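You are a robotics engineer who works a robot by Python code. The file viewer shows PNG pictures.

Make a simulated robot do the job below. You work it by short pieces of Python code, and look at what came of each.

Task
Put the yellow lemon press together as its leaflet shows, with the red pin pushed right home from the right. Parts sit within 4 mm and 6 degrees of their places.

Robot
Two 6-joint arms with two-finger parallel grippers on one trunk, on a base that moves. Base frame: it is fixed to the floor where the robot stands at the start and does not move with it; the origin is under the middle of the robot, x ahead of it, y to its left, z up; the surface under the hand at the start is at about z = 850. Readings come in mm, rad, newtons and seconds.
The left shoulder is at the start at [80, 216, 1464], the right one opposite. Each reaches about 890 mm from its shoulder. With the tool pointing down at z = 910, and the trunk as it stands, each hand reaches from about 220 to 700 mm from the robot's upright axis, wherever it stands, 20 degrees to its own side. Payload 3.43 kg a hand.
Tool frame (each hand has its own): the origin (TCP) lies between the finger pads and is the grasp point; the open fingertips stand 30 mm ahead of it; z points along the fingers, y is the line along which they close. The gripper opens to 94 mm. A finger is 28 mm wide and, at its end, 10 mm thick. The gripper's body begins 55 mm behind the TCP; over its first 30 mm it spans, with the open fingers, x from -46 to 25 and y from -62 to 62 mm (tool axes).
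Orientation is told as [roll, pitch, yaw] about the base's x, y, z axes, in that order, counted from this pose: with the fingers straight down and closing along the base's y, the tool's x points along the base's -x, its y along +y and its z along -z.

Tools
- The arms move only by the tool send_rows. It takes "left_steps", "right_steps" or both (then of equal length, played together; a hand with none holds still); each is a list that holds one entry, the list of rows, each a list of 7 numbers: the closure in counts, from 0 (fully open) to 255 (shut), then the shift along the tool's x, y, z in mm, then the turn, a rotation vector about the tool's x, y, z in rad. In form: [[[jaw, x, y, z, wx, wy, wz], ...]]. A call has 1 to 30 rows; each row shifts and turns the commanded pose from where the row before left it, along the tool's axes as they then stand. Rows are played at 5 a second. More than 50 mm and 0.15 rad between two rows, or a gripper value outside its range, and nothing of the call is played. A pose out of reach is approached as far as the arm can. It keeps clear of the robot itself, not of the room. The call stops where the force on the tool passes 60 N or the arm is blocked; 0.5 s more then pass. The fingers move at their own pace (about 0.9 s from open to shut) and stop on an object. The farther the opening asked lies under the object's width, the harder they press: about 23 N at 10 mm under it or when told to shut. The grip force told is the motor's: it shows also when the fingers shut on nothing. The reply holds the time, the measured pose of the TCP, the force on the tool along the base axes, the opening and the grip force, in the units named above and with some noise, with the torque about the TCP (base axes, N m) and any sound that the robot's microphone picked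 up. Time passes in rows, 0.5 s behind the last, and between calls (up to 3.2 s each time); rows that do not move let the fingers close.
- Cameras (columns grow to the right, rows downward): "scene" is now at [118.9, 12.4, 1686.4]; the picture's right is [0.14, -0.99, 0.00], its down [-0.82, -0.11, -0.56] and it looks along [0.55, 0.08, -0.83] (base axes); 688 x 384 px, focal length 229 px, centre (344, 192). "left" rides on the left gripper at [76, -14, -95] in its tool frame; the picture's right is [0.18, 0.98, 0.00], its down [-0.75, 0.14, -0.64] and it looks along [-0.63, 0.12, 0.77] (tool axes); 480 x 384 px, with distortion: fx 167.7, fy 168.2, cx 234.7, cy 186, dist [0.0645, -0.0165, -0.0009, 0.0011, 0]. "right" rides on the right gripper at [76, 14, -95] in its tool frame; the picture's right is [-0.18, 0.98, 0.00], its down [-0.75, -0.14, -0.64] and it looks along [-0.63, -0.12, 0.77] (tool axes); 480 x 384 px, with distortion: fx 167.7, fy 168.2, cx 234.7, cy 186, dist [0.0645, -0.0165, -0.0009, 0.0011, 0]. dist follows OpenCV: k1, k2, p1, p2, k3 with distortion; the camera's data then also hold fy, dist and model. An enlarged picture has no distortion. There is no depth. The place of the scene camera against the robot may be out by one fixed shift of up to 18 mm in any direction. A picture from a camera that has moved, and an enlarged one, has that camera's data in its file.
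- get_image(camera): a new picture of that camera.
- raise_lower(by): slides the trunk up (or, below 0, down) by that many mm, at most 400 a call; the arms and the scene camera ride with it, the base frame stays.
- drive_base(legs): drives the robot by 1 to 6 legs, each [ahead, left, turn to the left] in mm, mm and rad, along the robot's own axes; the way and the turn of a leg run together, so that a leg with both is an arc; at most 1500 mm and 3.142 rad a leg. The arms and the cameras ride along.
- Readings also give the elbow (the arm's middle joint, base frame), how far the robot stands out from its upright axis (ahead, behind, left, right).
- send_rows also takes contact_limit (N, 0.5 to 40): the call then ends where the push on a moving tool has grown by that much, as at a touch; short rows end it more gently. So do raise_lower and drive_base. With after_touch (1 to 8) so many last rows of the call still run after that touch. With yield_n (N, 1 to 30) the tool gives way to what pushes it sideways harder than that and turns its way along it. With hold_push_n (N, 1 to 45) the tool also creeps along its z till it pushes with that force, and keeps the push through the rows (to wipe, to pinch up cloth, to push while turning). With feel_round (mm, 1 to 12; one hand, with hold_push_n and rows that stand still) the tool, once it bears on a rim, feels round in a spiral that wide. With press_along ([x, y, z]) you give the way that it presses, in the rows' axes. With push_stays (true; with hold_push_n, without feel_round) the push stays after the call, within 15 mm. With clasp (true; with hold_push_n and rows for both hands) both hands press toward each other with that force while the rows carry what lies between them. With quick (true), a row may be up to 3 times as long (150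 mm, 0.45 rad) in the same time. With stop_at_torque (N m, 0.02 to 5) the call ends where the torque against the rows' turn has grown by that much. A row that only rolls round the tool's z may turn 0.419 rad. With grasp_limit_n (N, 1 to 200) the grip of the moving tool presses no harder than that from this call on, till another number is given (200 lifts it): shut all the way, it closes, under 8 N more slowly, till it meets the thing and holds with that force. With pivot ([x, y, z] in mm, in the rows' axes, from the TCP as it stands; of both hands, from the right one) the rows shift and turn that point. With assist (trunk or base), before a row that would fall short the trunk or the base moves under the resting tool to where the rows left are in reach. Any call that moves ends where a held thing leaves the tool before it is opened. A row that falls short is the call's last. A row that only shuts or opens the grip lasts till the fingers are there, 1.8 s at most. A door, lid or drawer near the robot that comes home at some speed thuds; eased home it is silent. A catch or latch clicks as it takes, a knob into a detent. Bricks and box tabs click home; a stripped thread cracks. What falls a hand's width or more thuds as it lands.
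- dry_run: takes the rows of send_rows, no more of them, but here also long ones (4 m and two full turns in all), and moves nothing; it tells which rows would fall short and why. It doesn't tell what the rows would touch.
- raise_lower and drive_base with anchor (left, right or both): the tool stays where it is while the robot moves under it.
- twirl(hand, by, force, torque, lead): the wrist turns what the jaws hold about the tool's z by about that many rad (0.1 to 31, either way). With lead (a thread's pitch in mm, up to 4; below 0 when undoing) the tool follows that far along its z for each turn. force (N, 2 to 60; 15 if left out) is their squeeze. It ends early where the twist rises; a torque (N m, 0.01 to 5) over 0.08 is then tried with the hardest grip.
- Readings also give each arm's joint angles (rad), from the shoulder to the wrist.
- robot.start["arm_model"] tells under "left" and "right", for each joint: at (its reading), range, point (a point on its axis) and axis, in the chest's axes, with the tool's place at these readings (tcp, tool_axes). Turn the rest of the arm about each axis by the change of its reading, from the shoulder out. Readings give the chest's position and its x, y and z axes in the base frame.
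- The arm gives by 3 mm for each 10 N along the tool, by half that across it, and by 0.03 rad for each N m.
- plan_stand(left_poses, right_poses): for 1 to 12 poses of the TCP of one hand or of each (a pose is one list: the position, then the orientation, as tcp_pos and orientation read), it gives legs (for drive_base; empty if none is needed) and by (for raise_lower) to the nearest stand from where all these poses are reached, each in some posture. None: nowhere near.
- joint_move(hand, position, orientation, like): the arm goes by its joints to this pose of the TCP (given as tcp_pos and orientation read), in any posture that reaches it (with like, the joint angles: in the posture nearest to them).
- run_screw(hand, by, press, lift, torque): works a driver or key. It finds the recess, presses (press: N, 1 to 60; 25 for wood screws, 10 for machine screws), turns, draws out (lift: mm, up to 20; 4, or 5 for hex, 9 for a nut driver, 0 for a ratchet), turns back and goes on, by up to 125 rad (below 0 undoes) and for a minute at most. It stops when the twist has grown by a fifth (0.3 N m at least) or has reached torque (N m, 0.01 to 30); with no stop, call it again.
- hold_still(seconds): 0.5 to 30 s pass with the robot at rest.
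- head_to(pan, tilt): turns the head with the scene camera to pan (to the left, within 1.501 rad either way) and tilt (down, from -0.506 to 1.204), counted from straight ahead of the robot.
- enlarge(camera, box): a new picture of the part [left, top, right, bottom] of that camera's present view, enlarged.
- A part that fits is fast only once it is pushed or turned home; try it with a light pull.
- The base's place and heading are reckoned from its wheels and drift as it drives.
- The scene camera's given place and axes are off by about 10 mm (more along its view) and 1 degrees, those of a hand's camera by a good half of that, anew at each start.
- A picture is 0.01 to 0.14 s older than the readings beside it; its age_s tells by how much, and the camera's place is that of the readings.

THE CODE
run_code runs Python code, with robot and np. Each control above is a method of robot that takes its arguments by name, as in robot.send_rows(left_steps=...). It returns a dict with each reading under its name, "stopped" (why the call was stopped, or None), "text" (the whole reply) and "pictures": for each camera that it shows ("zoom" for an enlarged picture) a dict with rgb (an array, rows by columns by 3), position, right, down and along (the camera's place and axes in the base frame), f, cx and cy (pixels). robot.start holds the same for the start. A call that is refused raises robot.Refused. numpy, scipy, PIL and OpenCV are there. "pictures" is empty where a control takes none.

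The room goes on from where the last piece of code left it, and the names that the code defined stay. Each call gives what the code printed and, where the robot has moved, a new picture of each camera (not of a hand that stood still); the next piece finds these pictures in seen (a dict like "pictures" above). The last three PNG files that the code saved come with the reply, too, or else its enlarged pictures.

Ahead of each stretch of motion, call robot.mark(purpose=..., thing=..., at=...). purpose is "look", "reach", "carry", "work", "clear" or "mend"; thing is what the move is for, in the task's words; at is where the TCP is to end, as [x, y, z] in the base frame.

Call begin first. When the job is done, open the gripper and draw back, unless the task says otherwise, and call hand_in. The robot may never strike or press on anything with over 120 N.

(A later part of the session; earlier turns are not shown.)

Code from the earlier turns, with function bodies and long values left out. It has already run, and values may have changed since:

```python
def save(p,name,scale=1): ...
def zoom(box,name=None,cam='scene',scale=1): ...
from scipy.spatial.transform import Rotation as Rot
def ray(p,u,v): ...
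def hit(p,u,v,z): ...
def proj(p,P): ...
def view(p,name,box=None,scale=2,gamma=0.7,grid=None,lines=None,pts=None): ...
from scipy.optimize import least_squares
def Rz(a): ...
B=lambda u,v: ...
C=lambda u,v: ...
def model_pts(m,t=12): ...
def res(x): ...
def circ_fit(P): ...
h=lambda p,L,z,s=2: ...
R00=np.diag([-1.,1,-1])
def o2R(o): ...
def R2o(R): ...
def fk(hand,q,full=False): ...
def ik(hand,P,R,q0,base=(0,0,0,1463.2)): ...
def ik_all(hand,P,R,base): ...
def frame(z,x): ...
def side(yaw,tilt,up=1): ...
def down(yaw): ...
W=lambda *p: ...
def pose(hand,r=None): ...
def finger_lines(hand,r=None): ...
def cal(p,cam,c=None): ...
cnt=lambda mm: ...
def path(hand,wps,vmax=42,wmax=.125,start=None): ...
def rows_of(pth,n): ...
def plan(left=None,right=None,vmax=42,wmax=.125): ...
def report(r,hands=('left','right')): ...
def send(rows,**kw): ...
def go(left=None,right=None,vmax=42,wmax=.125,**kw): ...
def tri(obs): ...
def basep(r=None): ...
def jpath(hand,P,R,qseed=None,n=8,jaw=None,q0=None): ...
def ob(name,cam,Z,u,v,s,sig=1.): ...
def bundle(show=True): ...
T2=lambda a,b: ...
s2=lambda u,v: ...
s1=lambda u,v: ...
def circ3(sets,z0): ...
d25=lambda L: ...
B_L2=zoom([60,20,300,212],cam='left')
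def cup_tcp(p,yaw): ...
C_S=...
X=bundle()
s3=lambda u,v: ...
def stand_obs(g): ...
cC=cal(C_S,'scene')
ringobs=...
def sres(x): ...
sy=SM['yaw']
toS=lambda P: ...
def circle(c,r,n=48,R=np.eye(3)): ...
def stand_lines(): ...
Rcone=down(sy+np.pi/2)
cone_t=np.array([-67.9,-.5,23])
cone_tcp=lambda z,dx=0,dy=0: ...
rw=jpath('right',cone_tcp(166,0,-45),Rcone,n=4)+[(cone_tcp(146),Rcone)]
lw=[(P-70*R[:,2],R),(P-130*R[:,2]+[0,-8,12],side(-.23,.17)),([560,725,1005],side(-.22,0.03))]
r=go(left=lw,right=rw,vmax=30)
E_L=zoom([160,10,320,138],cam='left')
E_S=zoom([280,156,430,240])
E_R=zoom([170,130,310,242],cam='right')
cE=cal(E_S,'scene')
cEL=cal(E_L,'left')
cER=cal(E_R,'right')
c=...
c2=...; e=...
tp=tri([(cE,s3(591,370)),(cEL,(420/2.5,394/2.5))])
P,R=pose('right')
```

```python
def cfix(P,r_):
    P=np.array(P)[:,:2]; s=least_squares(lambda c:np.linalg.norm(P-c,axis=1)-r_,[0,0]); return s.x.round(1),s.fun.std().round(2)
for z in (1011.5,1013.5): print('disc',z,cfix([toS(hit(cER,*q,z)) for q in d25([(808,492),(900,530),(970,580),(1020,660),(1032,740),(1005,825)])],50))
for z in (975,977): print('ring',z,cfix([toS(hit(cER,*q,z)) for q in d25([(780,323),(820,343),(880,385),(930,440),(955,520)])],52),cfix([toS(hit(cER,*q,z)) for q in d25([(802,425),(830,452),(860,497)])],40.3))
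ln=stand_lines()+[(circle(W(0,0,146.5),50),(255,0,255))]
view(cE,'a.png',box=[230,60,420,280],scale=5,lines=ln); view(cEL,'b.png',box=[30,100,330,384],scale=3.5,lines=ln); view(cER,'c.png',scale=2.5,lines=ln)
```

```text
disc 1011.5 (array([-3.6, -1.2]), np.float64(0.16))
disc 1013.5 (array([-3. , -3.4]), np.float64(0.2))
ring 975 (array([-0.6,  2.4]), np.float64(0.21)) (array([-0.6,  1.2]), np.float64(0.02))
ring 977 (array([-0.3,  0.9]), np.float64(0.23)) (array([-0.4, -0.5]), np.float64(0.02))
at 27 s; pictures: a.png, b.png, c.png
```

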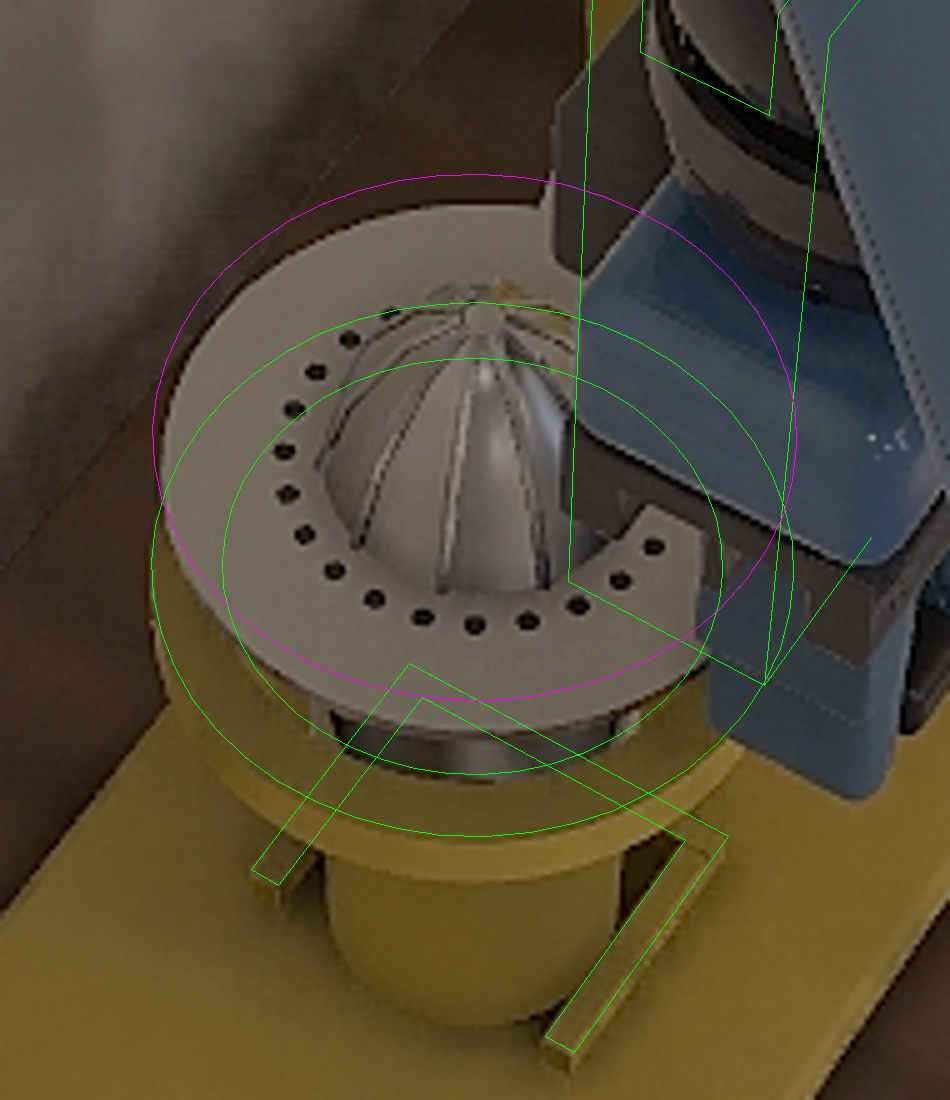

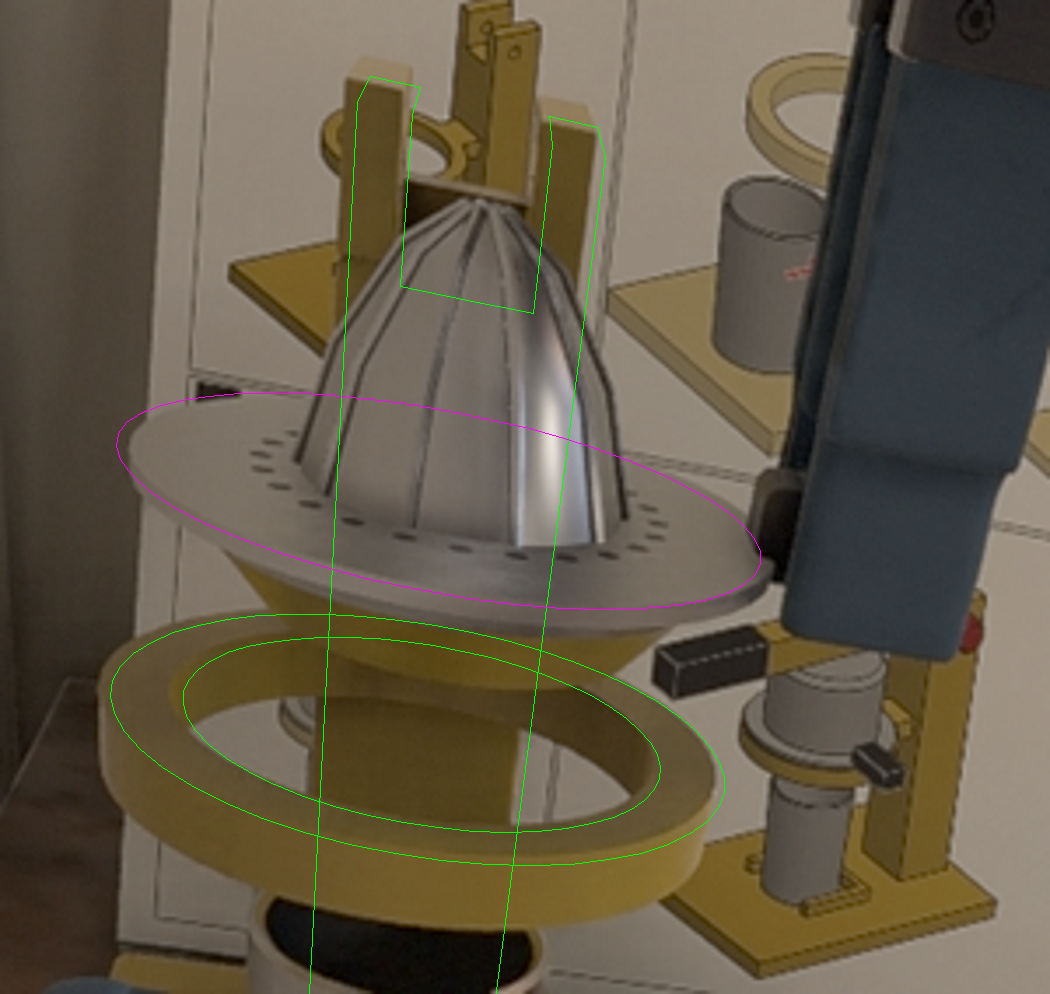

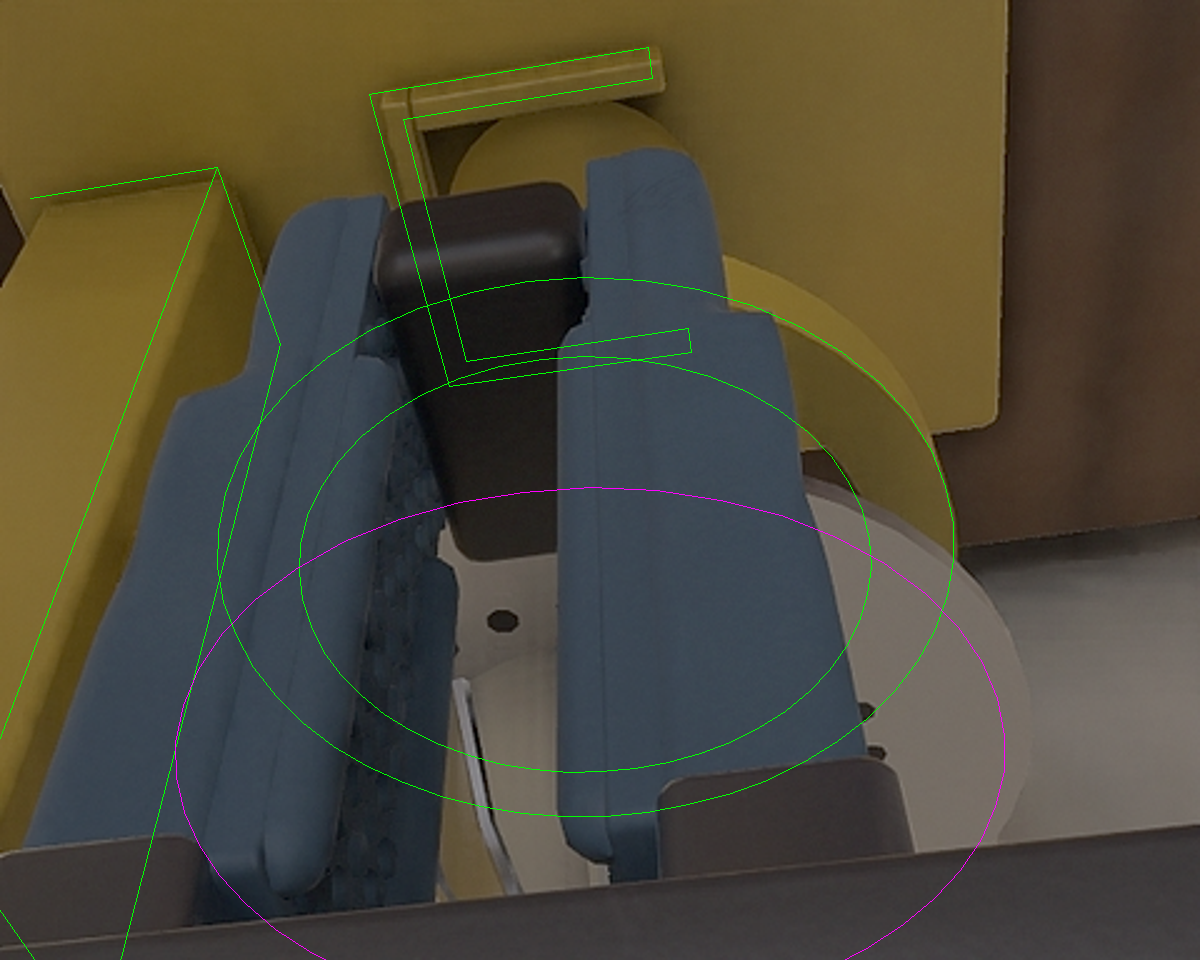

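```python
P,R=pose('right'); d=Rz(sy)@np.array([3.6,2.4,0])
r=go(right=[(P+d+[0,0,-14],R),(P+d+[0,0,-37],R)],vmax=4.5,contact_limit=3); r11=r
print(pose('right')[0]-P)
F_L=zoom([170,70,280,158],cam='left'); view(cal(F_L,'left'),'a.png',scale=2.5,grid=40)
F_S=zoom([300,165,412,228]); view(cal(F_S,'scene'),'b.png',box=[150,0,510,384],scale=3,grid=20)
```

```text
stopped: stopped in row 9 (right hand): the force on the tool changed by as much as was asked; the commanded pose now lies on the row's line, as far along as the tool got | t 29.1 | chest [232.8, 465.8, 1463.8]
right [766.6, 648.0, 1005.9] [0.001, 0.002, 1.432] F [-0.1, 0.5, -0.6] T [-0.03, 0.03, 0.04] open 17.6 23.3 q [-0.449, 0.539, 0.0, 1.271, 0.0, -1.812, -0.686]
right joints allow a turn about the tool's z of [3.665, -2.269]
stopped in row 9 (right hand) the force on the tool changed by as much as was asked; the commanded pose now lies on the row's line, as far along as the tool got
[  4.8   0.1 -28.9]
at 29 s; pictures: scene, right, a.png, b.png
```

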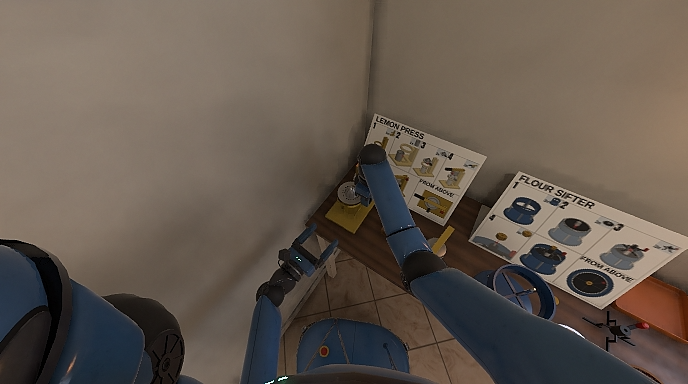

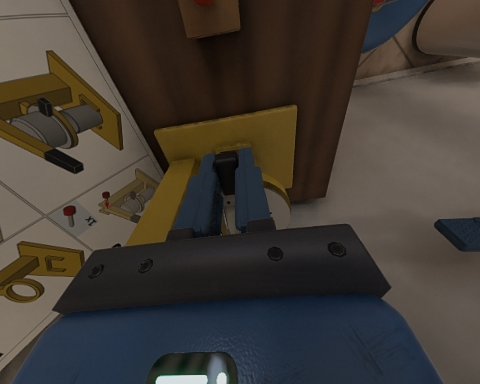

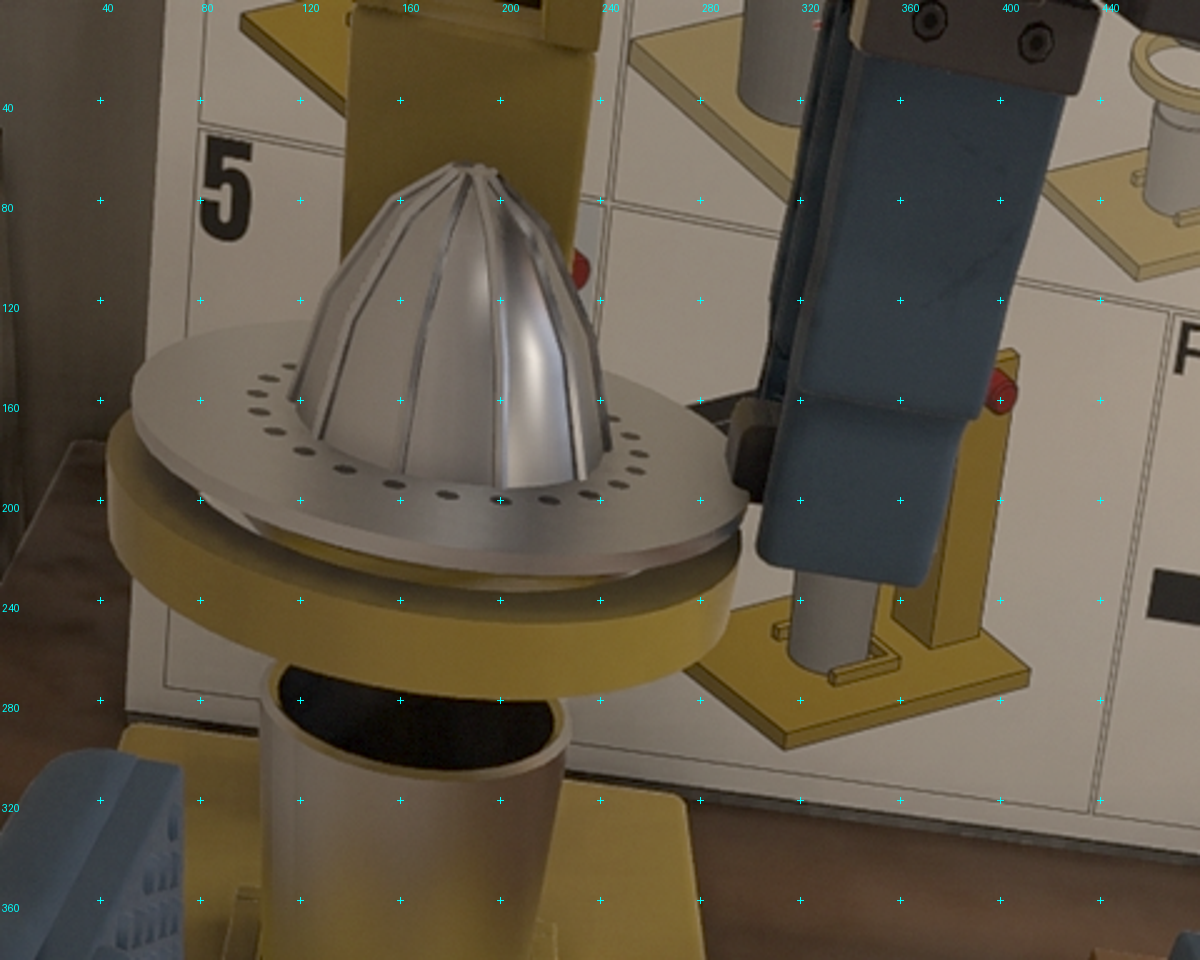

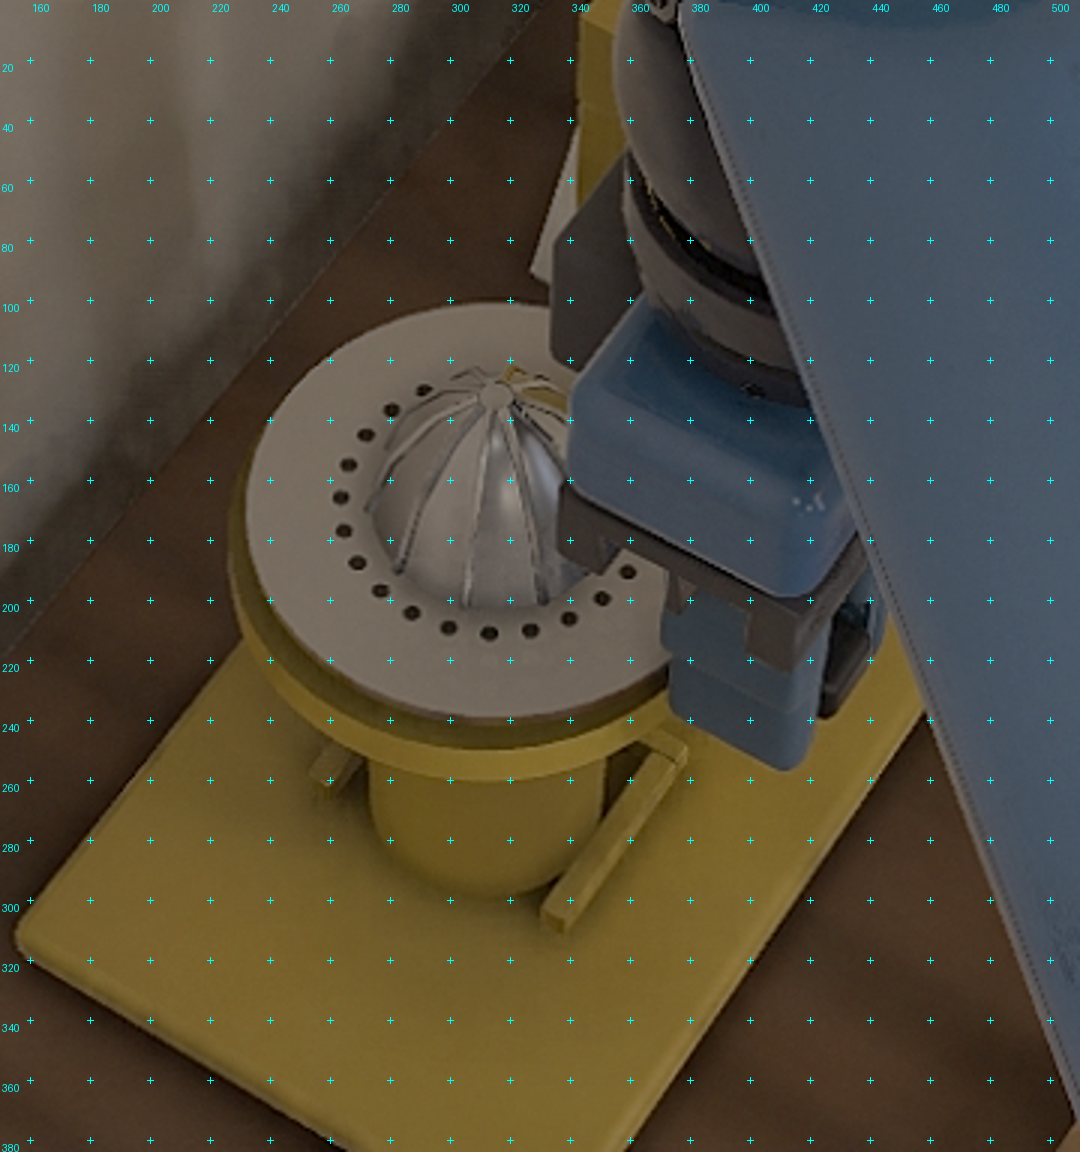

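```python
cF=cal(F_S,'scene'); cFL=cal(F_L,'left')
c,e=circ3([(cF,[s1(*q) for q in [(246,510),(285,395),(370,328),(490,301),(280,615),(370,690),(490,717),(590,703),(660,665)]]),(cFL,d25([(132,400),(170,345),(260,323),(180,466),(300,522),(440,552),(560,557),(680,538),(740,508),(700,418),(630,378)]))],985); print('disc',c,e,toS(c[:3]))
c2,e=circ3([(cF,[s1(*q) for q in [(229,540),(260,640),(350,717),(480,749),(590,733),(660,697)]]),(cC,ringobs[1][1]),(cFL,d25([(106,455),(150,522),(280,584),(420,615),(540,620),(660,602),(730,565)]))],975); print('ring',c2,e,toS(c2[:3]))
print(Rz(sy).T@(c[:3]-c2[:3]))
```

```text
disc [771.53 712.8  986.66  49.49] 1.3 [ -1.16   -0.871 120.06 ]
ring [771.26 713.55 978.09  51.92] 1.44 [ -1.532  -0.166 111.49 ]
[ 0.372 -0.705  8.57 ]
at 29 s; pictures: none, as the robot has not moved
```

```python
def ell(p,L,r_,z0,x0=None):
    # centre (stand axes) of a level circle of known radius from picture distances
    def f(x):
        q=proj(p,circle(W(x0 if x0 is not None else x[0],x[1],x[2] if x0 is not None else z0),r_,1440)); return [np.linalg.norm(q-np.array(l),axis=1).min() for l in L]
    s=least_squares(f,[0.1,0.1,z0],diff_step=1e-2,x_scale=1); return s.x.round(2),np.sqrt(np.mean(s.fun**2)).round(2)
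dS=[s1(*q) for q in [(246,510),(285,395),(370,328),(490,301),(280,615),(370,690),(490,717),(590,703),(660,665)]]
rS=[s1(*q) for q in [(229,540),(260,640),(350,717),(480,749),(590,733),(660,697)]]
dL=d25([(132,400),(170,345),(260,323),(180,466),(300,522),(440,552),(560,557),(680,538),(740,508),(700,418),(630,378)]); rL=d25([(106,455),(150,522),(280,584),(420,615),(540,620),(660,602),(730,565)])
print('scene',cfix([toS(hit(cF,*q,985.5)) for q in dS],50),cfix([toS(hit(cF,*q,977)) for q in rS],52),cfix([toS(hit(cC,*q,977)) for q in ringobs[1][1]],52))
for dz in (0,1,2): print('left',cfix([toS(hit(cFL,*q,985.5+dz)) for q in dL],50),cfix([toS(hit(cFL,*q,977+dz)) for q in rL],52))
print(C_S['position'],F_S['position'],C_S['along'],F_S['along'])
```

```text
scene (array([ 0.1, -2.2]), np.float64(0.19)) (array([-1.1, -1. ]), np.float64(0.19)) (array([-0.9, -0.8]), np.float64(0.49))
left (array([2.4, 0.3]), np.float64(1.14)) (array([1.3, 2.9]), np.float64(0.71))
left (array([-0.3,  0.3]), np.float64(1.14)) (array([-0.8,  2.8]), np.float64(0.78))
left (array([-3. ,  0.3]), np.float64(1.15)) (array([-2.9,  2.8]), np.float64(0.87))
[ 343.5  513.2 1686.4] [ 343.7  513.3 1686.4] [ 0.506  0.236 -0.83 ] [ 0.506  0.236 -0.83 ]
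at 29 s; pictures: none, as the robot has not moved
```

```python
P,R=pose('right'); d=Rz(sy)@np.array([-.7,2.3,0])
r=go(right=[(P+d+[0,0,-1.5],R),(P+d+[0,0,-8],R)],vmax=2.2,contact_limit=4); r12=r
print(pose('right')[0]-P)
F_L=zoom([170,70,280,158],cam='left'); view(cal(F_L,'left'),'a.png',scale=2.5,grid=40)
F_S=zoom([300,165,412,228]); view(cal(F_S,'scene'),'b.png',box=[150,0,510,384],scale=2.5)
```

```text
stopped: None | t 30.6 | chest [231.9, 465.4, 1463.9]
right [766.1, 651.3, 1000.2] [-0.002, -0.004, 1.435] F [0.6, -1.2, 0.4] T [0.07, -0.11, -0.03] open 17.6 23.1 q [-0.45, 0.543, 0.0, 1.244, 0.002, -1.784, -0.684]
right joints allow a turn about the tool's z of [3.665, -2.269]
[-0.5  3.3 -5.7]
at 31 s; pictures: scene, right, a.png, b.png
```

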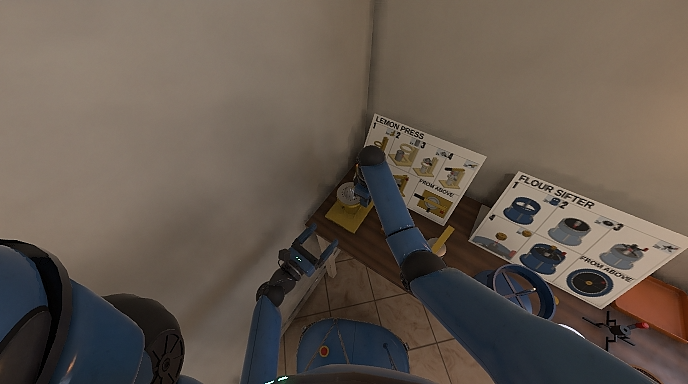

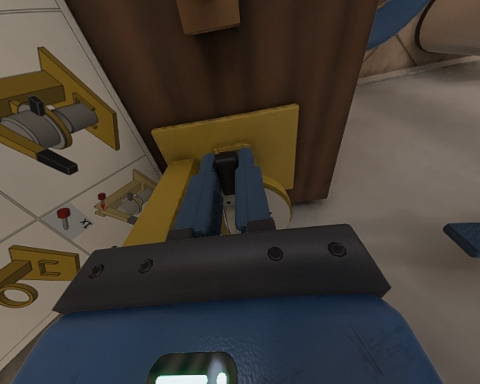

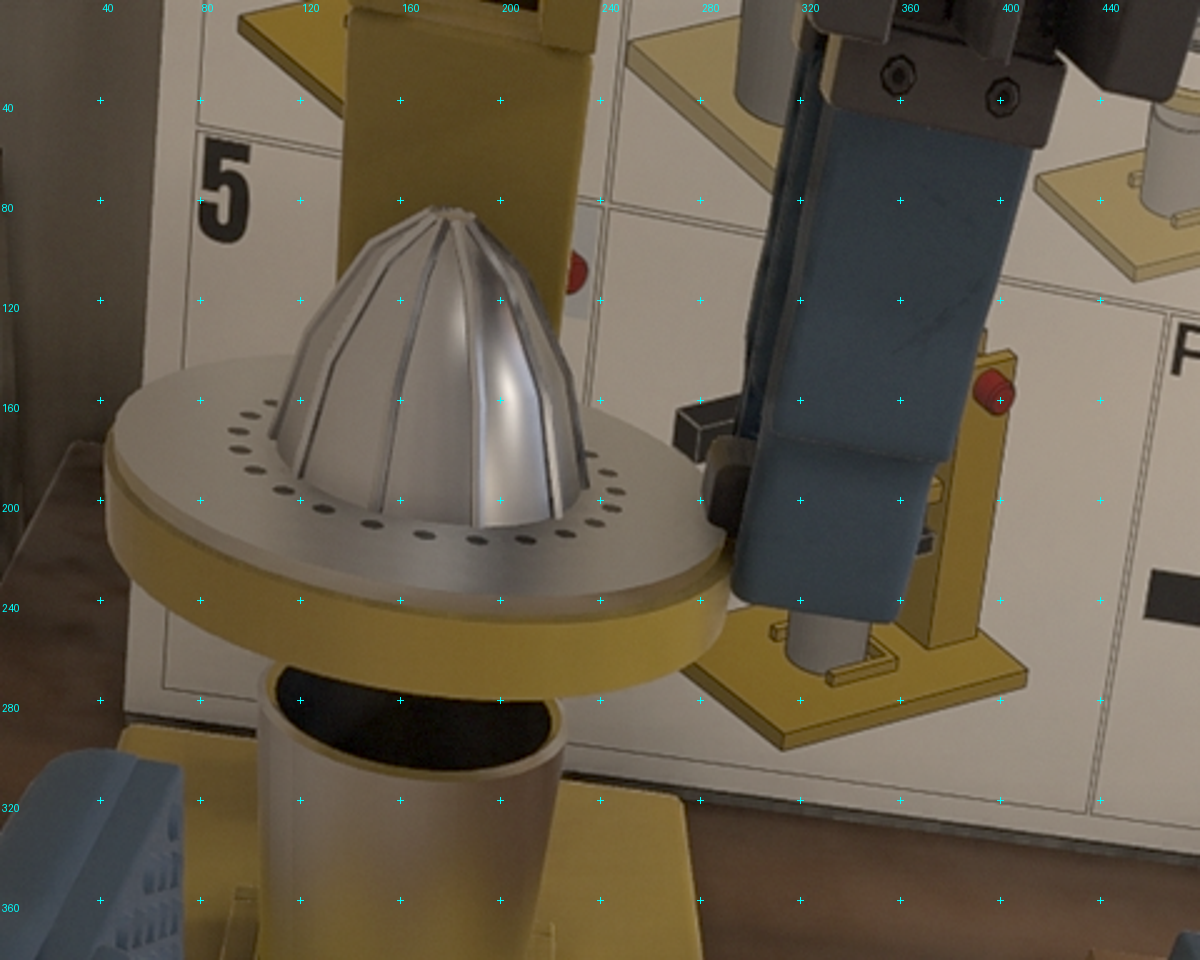

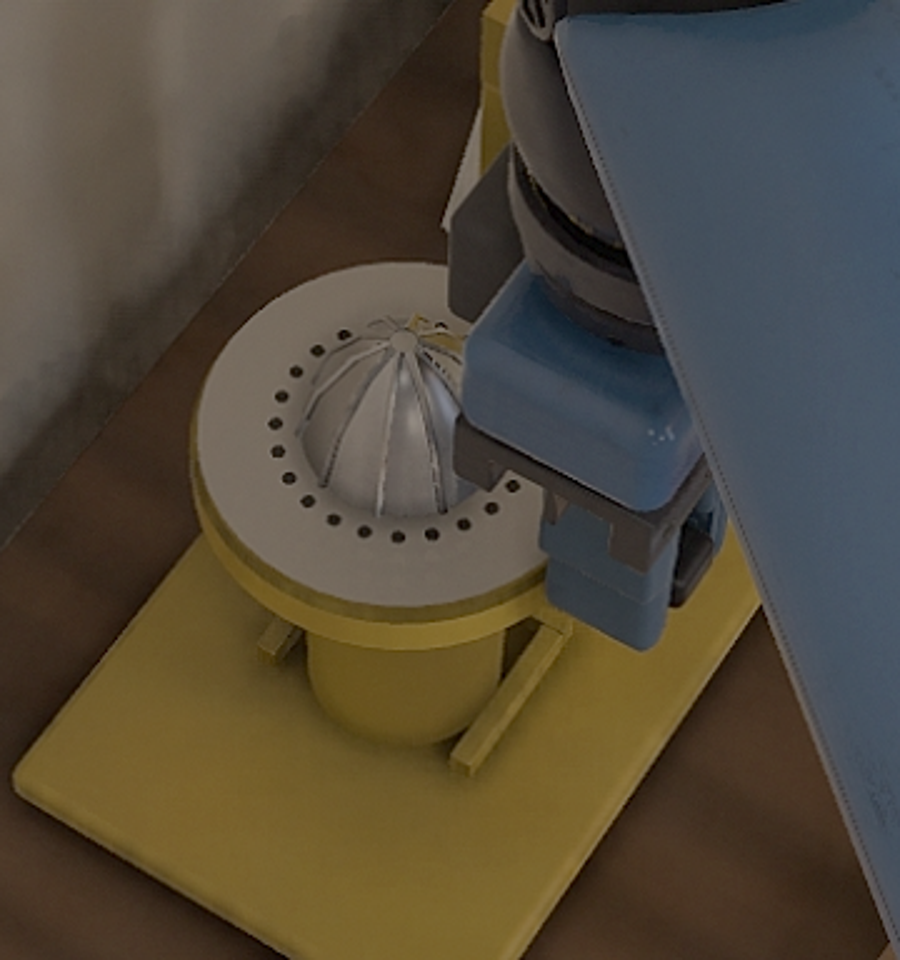

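```python
def tilted(yaw,t): return Rz(yaw)@Rot.from_euler('y',-t).as_matrix()@R00
ly=-.3196; lo=np.array([740.1,368.9,853.]); LV=lambda *p: lo+Rz(ly)@np.array(p,float)
for t_ in (.15,.22,.3): print(t_,[ik('right',p,tilted(sy,t_),r['right_joint angles'],basep()) for p in (W(-18,0,255),W(-30,-110,255))])
Rl=tilted(ly,.25); Pl=LV(-10,0,52)-30*Rl[:,2]; print(Pl)
P,R=pose('right')
robot.mark(purpose='clear',thing='cone strainer of the lemon press',at=(P+[0,-8,35]).tolist())
r=send({'right_steps':[[[cnt(48),0,0,0,0,0,0]]]})
rows=plan(right=[(P+[-1,-8,33],R),(Pl-[0,0,-42],Rl)],vmax=36)
t=robot.dry_run(**rows)['text']; print(t,len(rows['right_steps'][0]))
if 'every row' in t:
    robot.mark(purpose='reach',thing='lever of the lemon press',at=Pl.tolist())
    r=send(rows); r13=r
    G_R=zoom([120,30,360,222],cam='right'); view(cal(G_R,'right'),'a.png',scale=2.5,grid=40,lines=finger_lines('right'),pts=[X[k] for k in ('ljL','ljR','lsL','lsR')])
    G_S=zoom([280,156,430,240]); view(cal(G_S,'scene'),'b.png',box=[130,0,490,384],scale=3,grid=20)
    G_L=zoom([310,110,420,198],cam='left'); view(cal(G_L,'left'),'c.png',scale=2.5,grid=40,lines=finger_lines('right'),pts=[X[k] for k in ('ljL','ljR','lsL','lsR')])
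```

```text
0.15 [(array([-0.593,  0.704,  0.   ,  1.342, -0.139, -1.965,  0.974]), np.float64(2.509921676029887e-13)), (array([-0.496,  0.393,  0.   ,  1.823, -0.148, -2.007,  0.853]), np.float64(29.014945174279))]
0.22 [(array([-0.615,  0.681,  0.   ,  1.376, -0.205, -1.94 ,  0.969]), np.float64(1.2807345780121364e-13)), (array([-0.521,  0.386,  0.   ,  1.843, -0.214, -2.007,  0.842]), np.float64(21.11235457405856))]
0.3 [(array([-0.64 ,  0.656,  0.   ,  1.409, -0.28 , -1.907,  0.966]), np.float64(2.4955253282279177e-13)), (array([-0.549,  0.379,  0.   ,  1.861, -0.287, -2.007,  0.831]), np.float64(11.732193791357231))]
[723.56  374.374 934.067]
stopped: None | t 31.6 | chest [232.5, 465.9, 1463.8]
right [765.9, 650.8, 997.9] [-0.002, -0.004, 1.435] F [-0.2, -0.3, 0.7] T [0.01, -0.01, -0.02] open 48.6 0.0 q [-0.452, 0.538, 0.0, 1.248, 0.002, -1.782, -0.682]
left_mean force [0.03, -0.01, -0.01]
right_mean force [-0.03, -0.25, 0.9]
right joints allow a turn about the tool's z of [3.665, -2.269]
every row is in reach 16
stopped: None | t 35.3 | chest [232.4, 465.7, 1463.8]
right [721.3, 374.5, 976.9] [-0.005, -0.248, -0.323] F [0.1, 0.0, 0.5] T [-0.03, 0.02, 0.02] open 48.6 0.0 q [-0.044, -0.077, 0.0, 2.007, -0.159, -1.735, 0.625]
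right joints allow a turn about the tool's z of [2.269, -3.491]
at 35 s; pictures: scene, right, a.png, b.png, c.png
```

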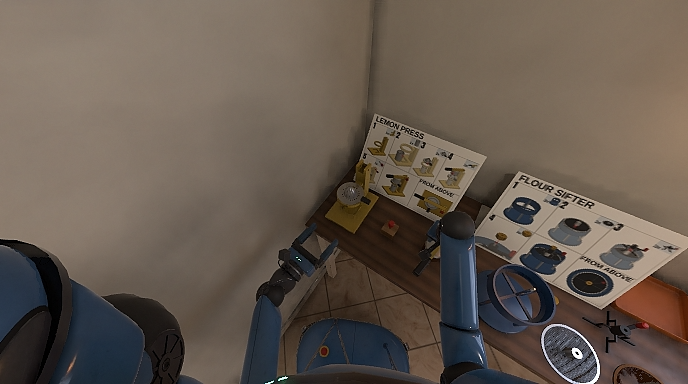

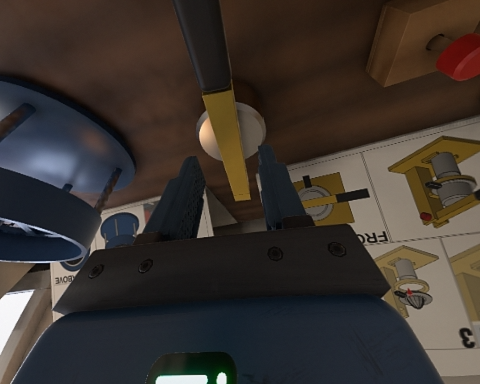

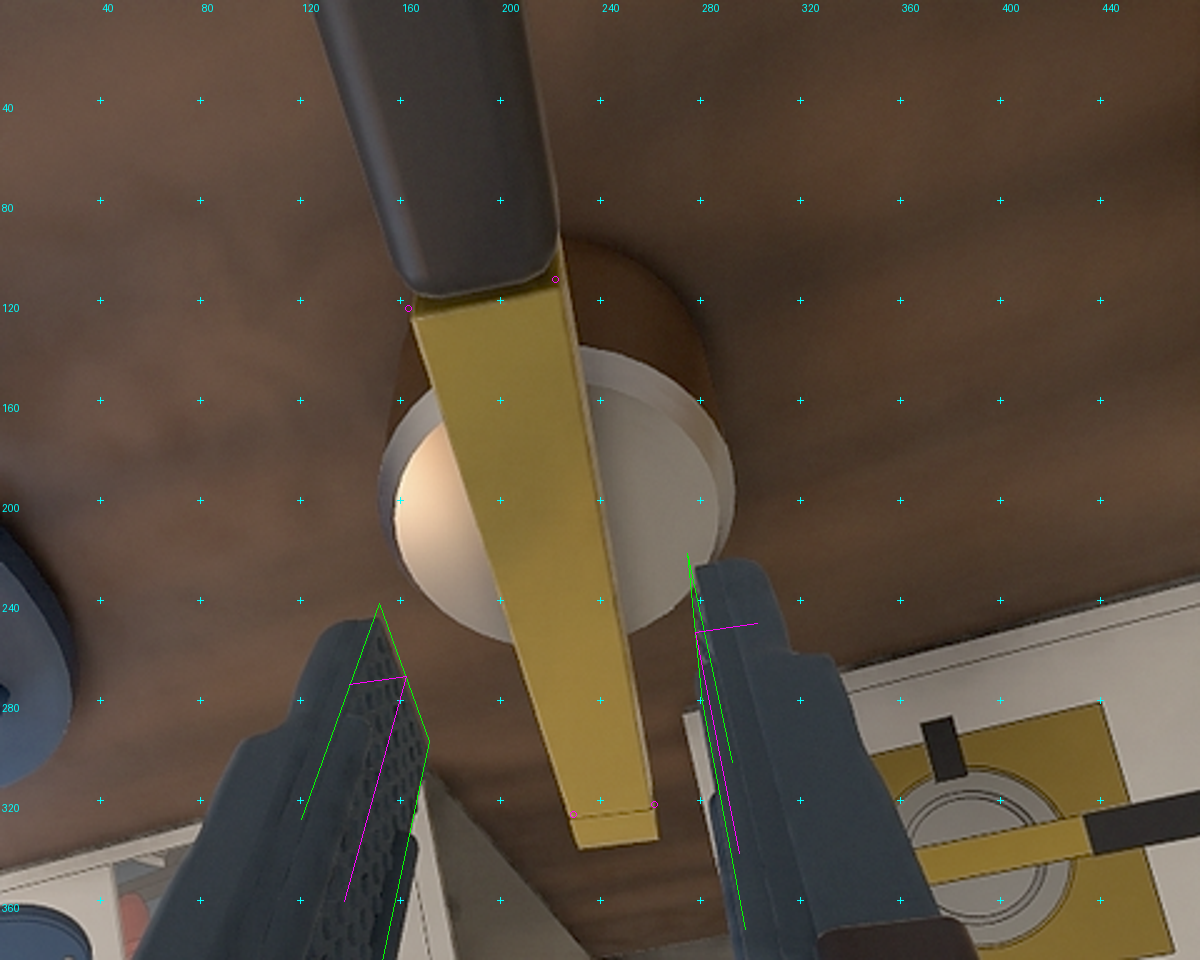

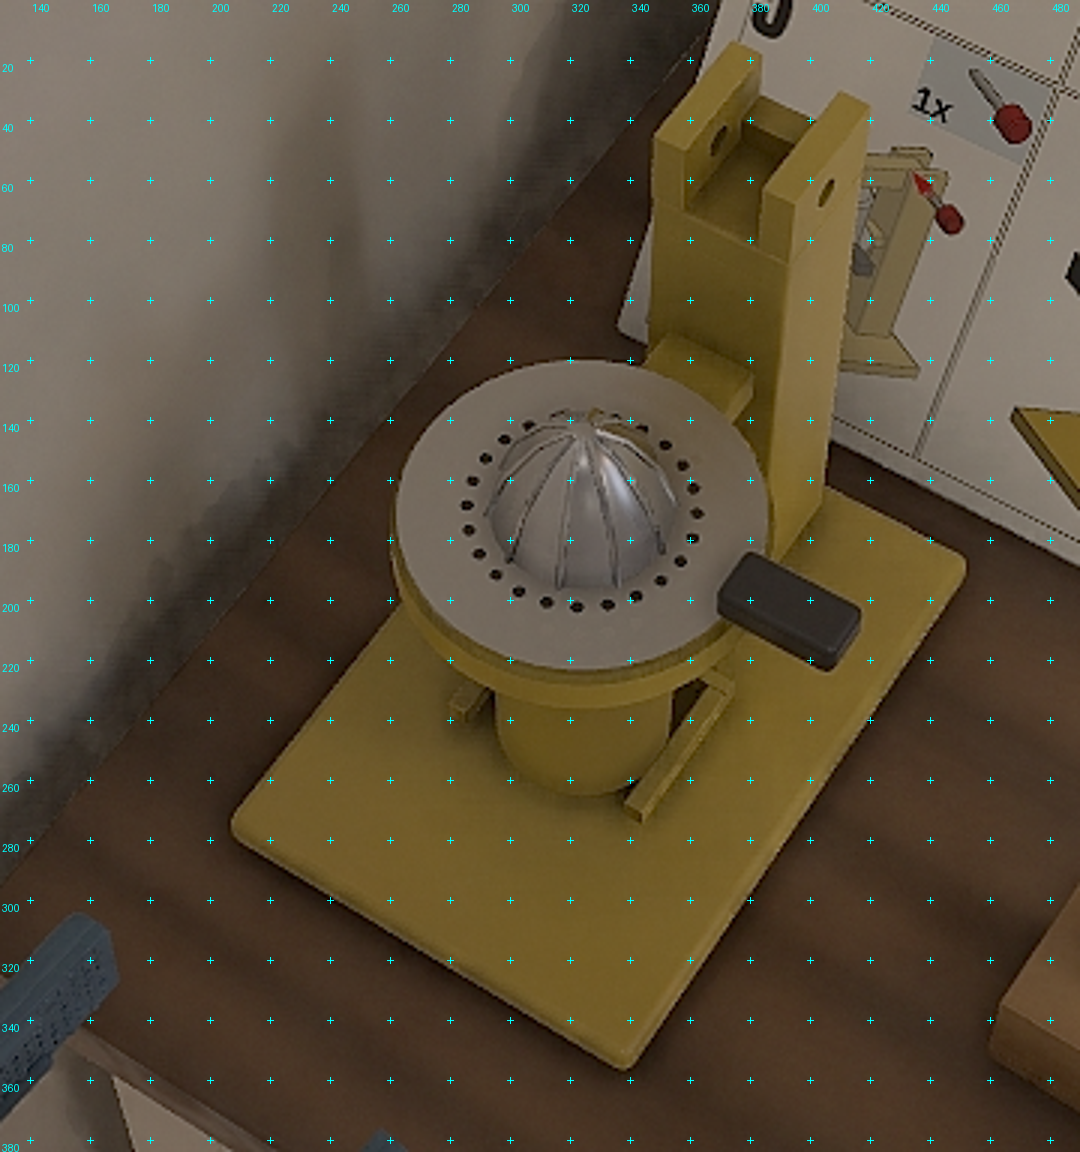

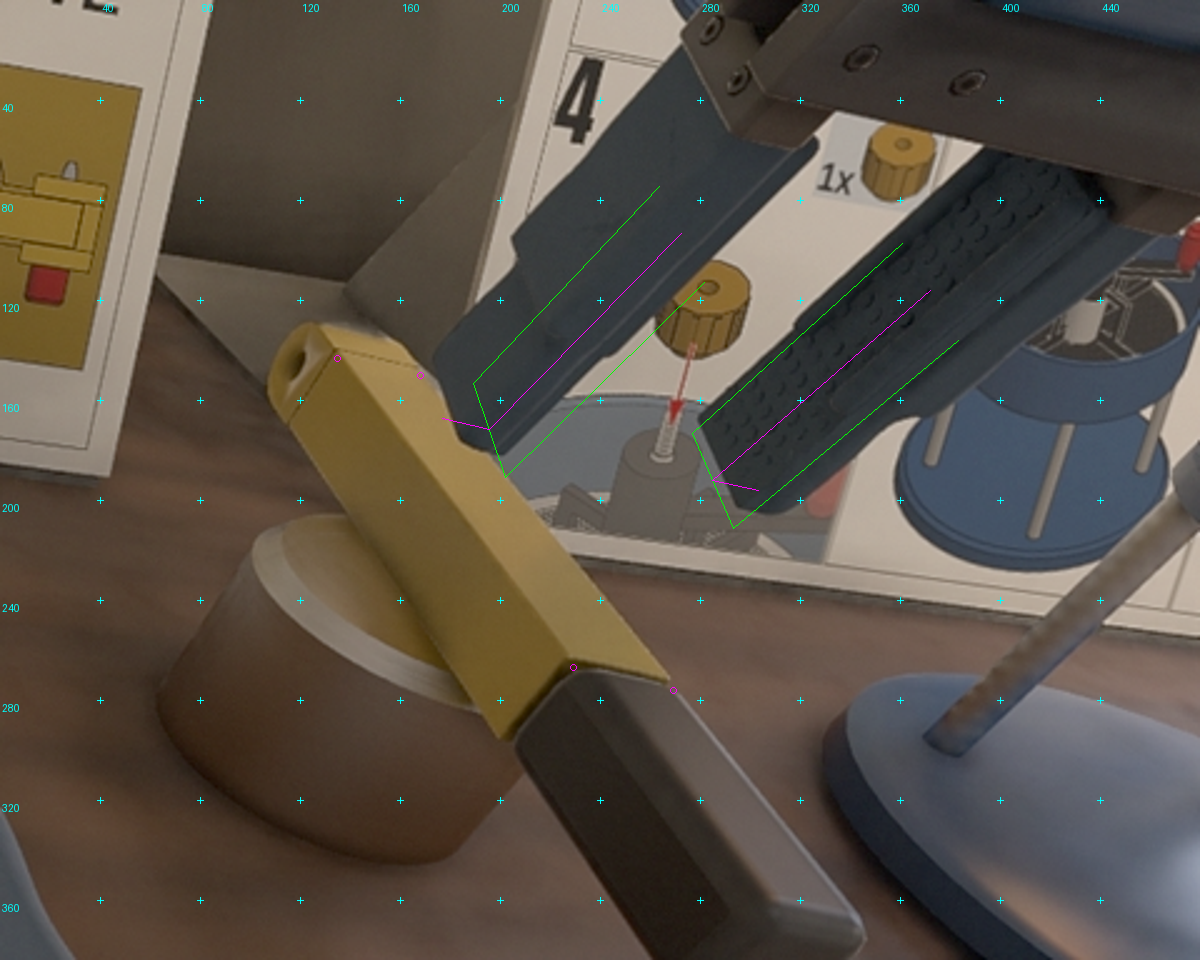

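```python
cG=cal(G_S,'scene'); cGR=cal(G_R,'right')
print('cone handle',[toS(hit(cG,*s3(*q),988)).round(1) for q in [(749,550),(863,612),(716,596),(829,660)]], cfix([toS(hit(cG,*s3(*q),980)) for q in [(397,510),(440,415),(580,359),(720,412),(769,510),(690,640),(585,670),(450,620)]],50))
pp=[hit(cGR,*q,923.5) for q in d25([(562,285),(412,319),(654,808),(570,819)])]; print(pp); dd=(pp[2]+pp[3]-pp[0]-pp[1])/2; print(np.arctan2(dd[1],dd[0]))
Rl=tilted(ly,.3); Pl=LV(-10,0.6,53)-30*Rl[:,2]
robot.mark(purpose='reach',thing='lever of the lemon press',at=Pl.tolist())
r=go(right=[(Pl,Rl)],vmax=14)
if abs(r['right_contact_force'][2])<3:
    r=send({'right_steps':[[[255,0,0,0,0,0,0]]]}); r14=r
H_R=zoom([150,100,330,244],cam='right'); view(cal(H_R,'right'),'a.png',scale=2.5,grid=40)
H_L=zoom([310,110,420,198],cam='left'); view(cal(H_L,'left'),'c.png',scale=2.5,grid=40)
```

```text
cone handle [array([  7.8, -46.5, 121.4]), array([  7.2, -81. , 121.4]), array([ -9.1, -46.6, 121.4]), array([-10.1, -80.9, 121.4])] (array([-0.3, -0.1]), np.float64(0.26))
[array([688.385, 397.619, 923.5  ]), array([682.047, 376.98 , 923.5  ]), array([814.024, 355.077, 923.5  ]), array([807.166, 333.891, 923.5  ])]
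-0.3290708087916949
stopped: None | t 36.5 | chest [232.4, 465.7, 1463.8]
right [723.3, 374.5, 934.8] [0.004, -0.3, -0.319] F [0.1, 0.2, 0.2] T [0.02, -0.04, -0.02] open 48.6 0.1 q [-0.058, -0.12, 0.0, 1.906, -0.183, -1.548, 0.658]
right joints allow a turn about the tool's z of [2.269, -3.665]
stopped: None | t 38.0 | chest [232.6, 465.7, 1463.8]
right [723.6, 374.4, 934.4] [0.004, -0.3, -0.319] F [0.1, 0.7, 0.1] T [-0.05, 0.0, -0.02] open 21.7 23.2 q [-0.058, -0.119, 0.0, 1.904, -0.183, -1.548, 0.658]
left_mean force [-0.23, -0.01, -0.23]
right_mean force [-0.07, -0.06, -0.07]
right joints allow a turn about the tool's z of [2.269, -3.665]
at 38 s; pictures: scene, right, a.png, c.png
```

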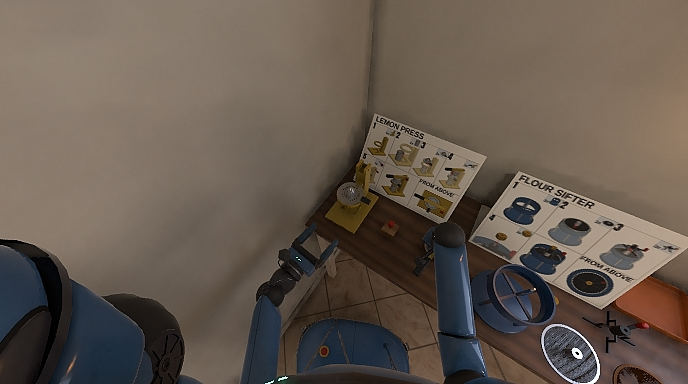

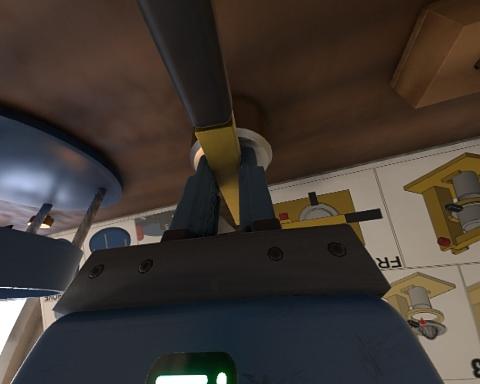

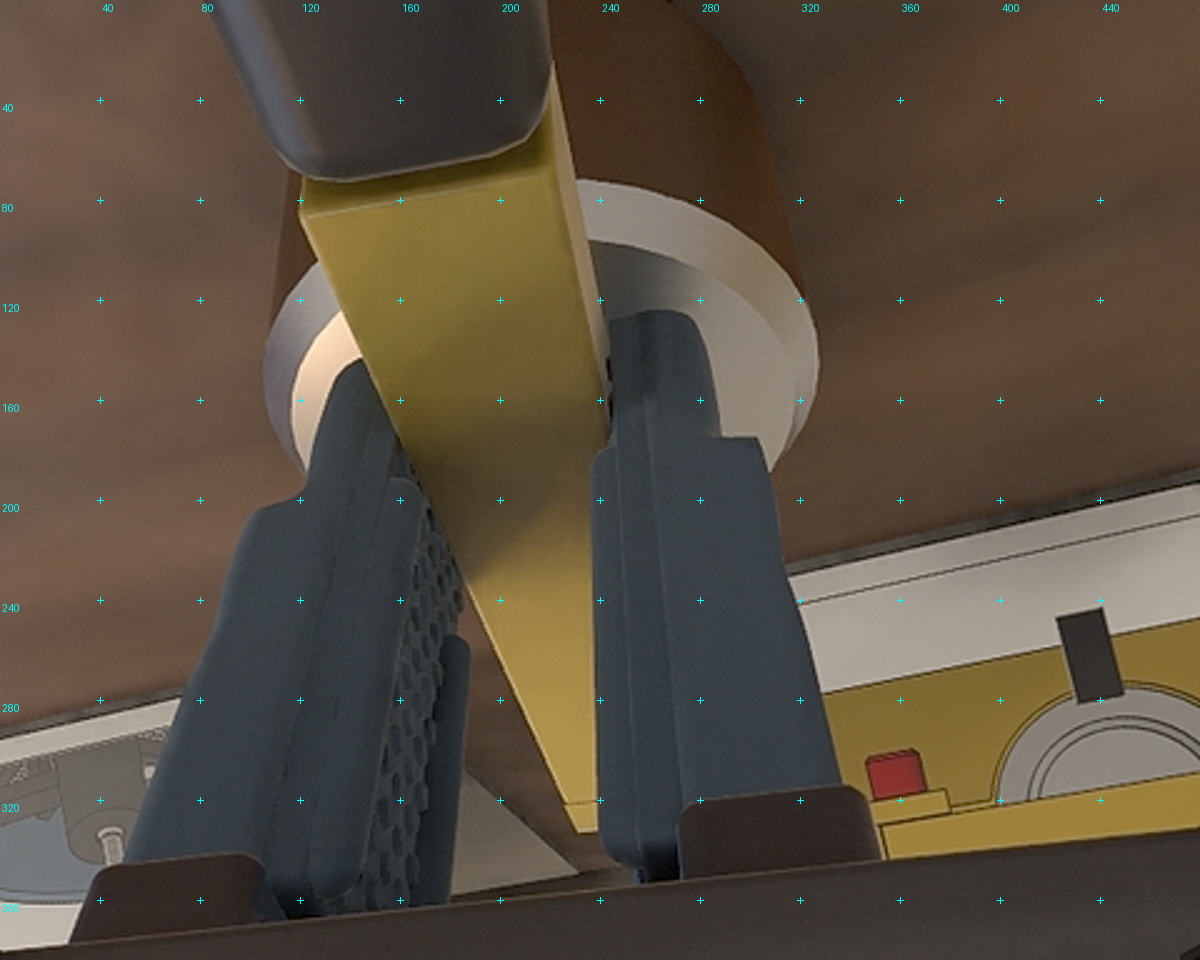

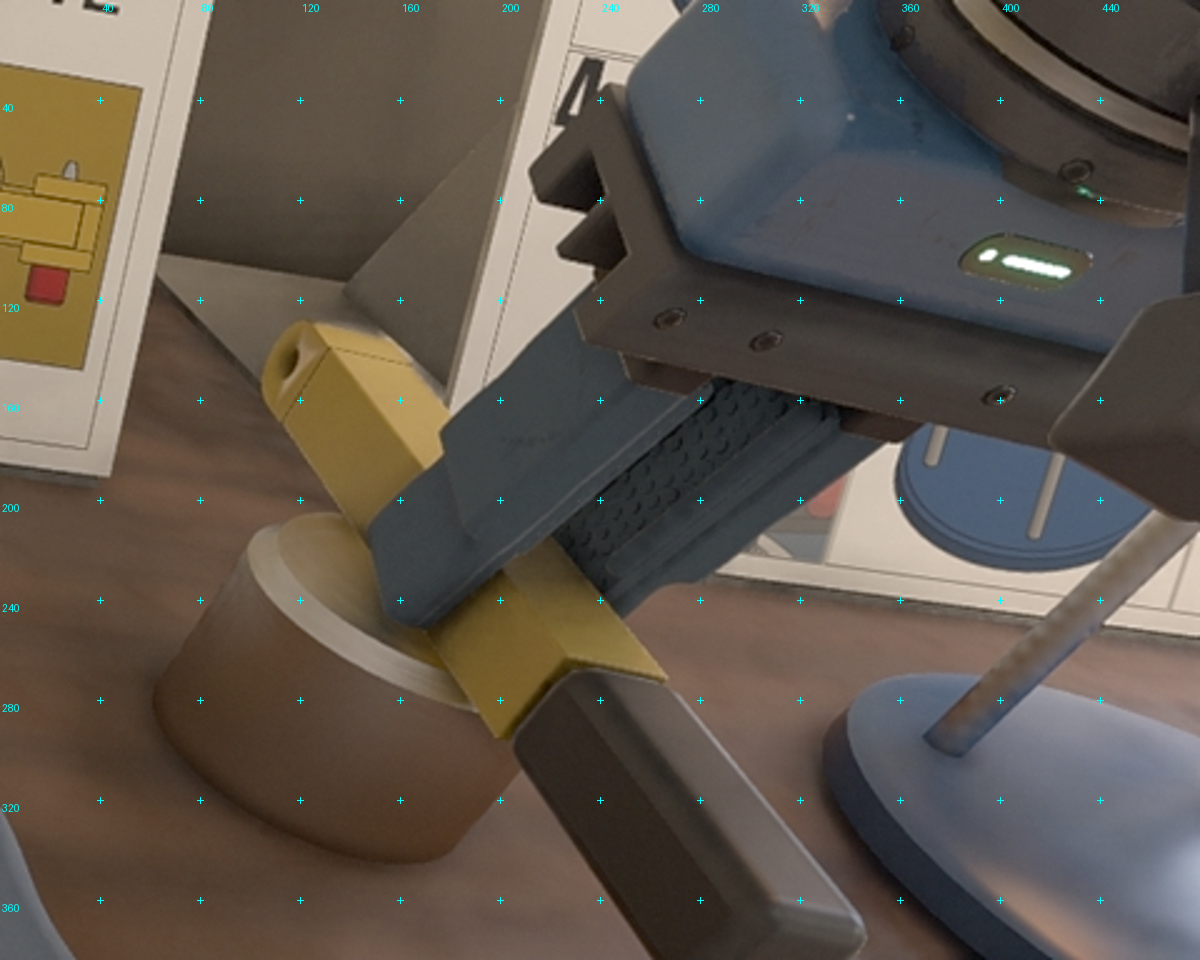

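```python
P,R=pose('right'); lev_t=R.T@(lo+[.8,0,0]-P); lev_t[1]=0; print(lev_t)
Rp=tilted(sy,.3); lev_tcp=lambda p,R_=Rp:np.array(p)-R_@lev_t
mid=jpath('right',lev_tcp(W(-2,-62,160)),Rp,n=5,q0=ik('right',P+[0,6,45],R,r['right_joint angles'],basep())[0])
rw=[(P+[0,6,45],R)]+mid+[(lev_tcp(W(-.5,0,160)),Rp)]
print([toS(w[0]+w[1]@lev_t).round() for w in rw])
rows=plan(right=rw,vmax=32); print(robot.dry_run(**rows)['text'],len(rows['right_steps'][0]))
print('leaflet',toS(tri([(cal(B_L2,'left'),(706/2.5,240/2.5)),(cal(G_L,'left'),(110/2.5,476/2.5)),(cGR,(683/2.5,714/2.5))])[0]), toS(tri([(cal(seen['scene'],'scene'),(487,156)),(cal(robot.get_image(camera='left')['pictures']['left'],'left'),(344,43))])[0]))
```

```text
[ 6.714  0.    83.129]
goal q [-0.585  0.495  0.     1.648 -0.278 -1.97   0.894] 0.0
[array([  16., -340.,   31.]), array([  30., -288.,   48.]), array([  37., -232.,   69.]), array([  34., -175.,   95.]), array([  21., -118.,  125.]), array([ -2., -62., 160.]), array([ -0.,   0., 160.])]
every row is in reach 14
leaflet [ 138.901 -346.047  -10.561] [ 287.675 -344.768  249.094]
at 38 s; pictures: scene
```

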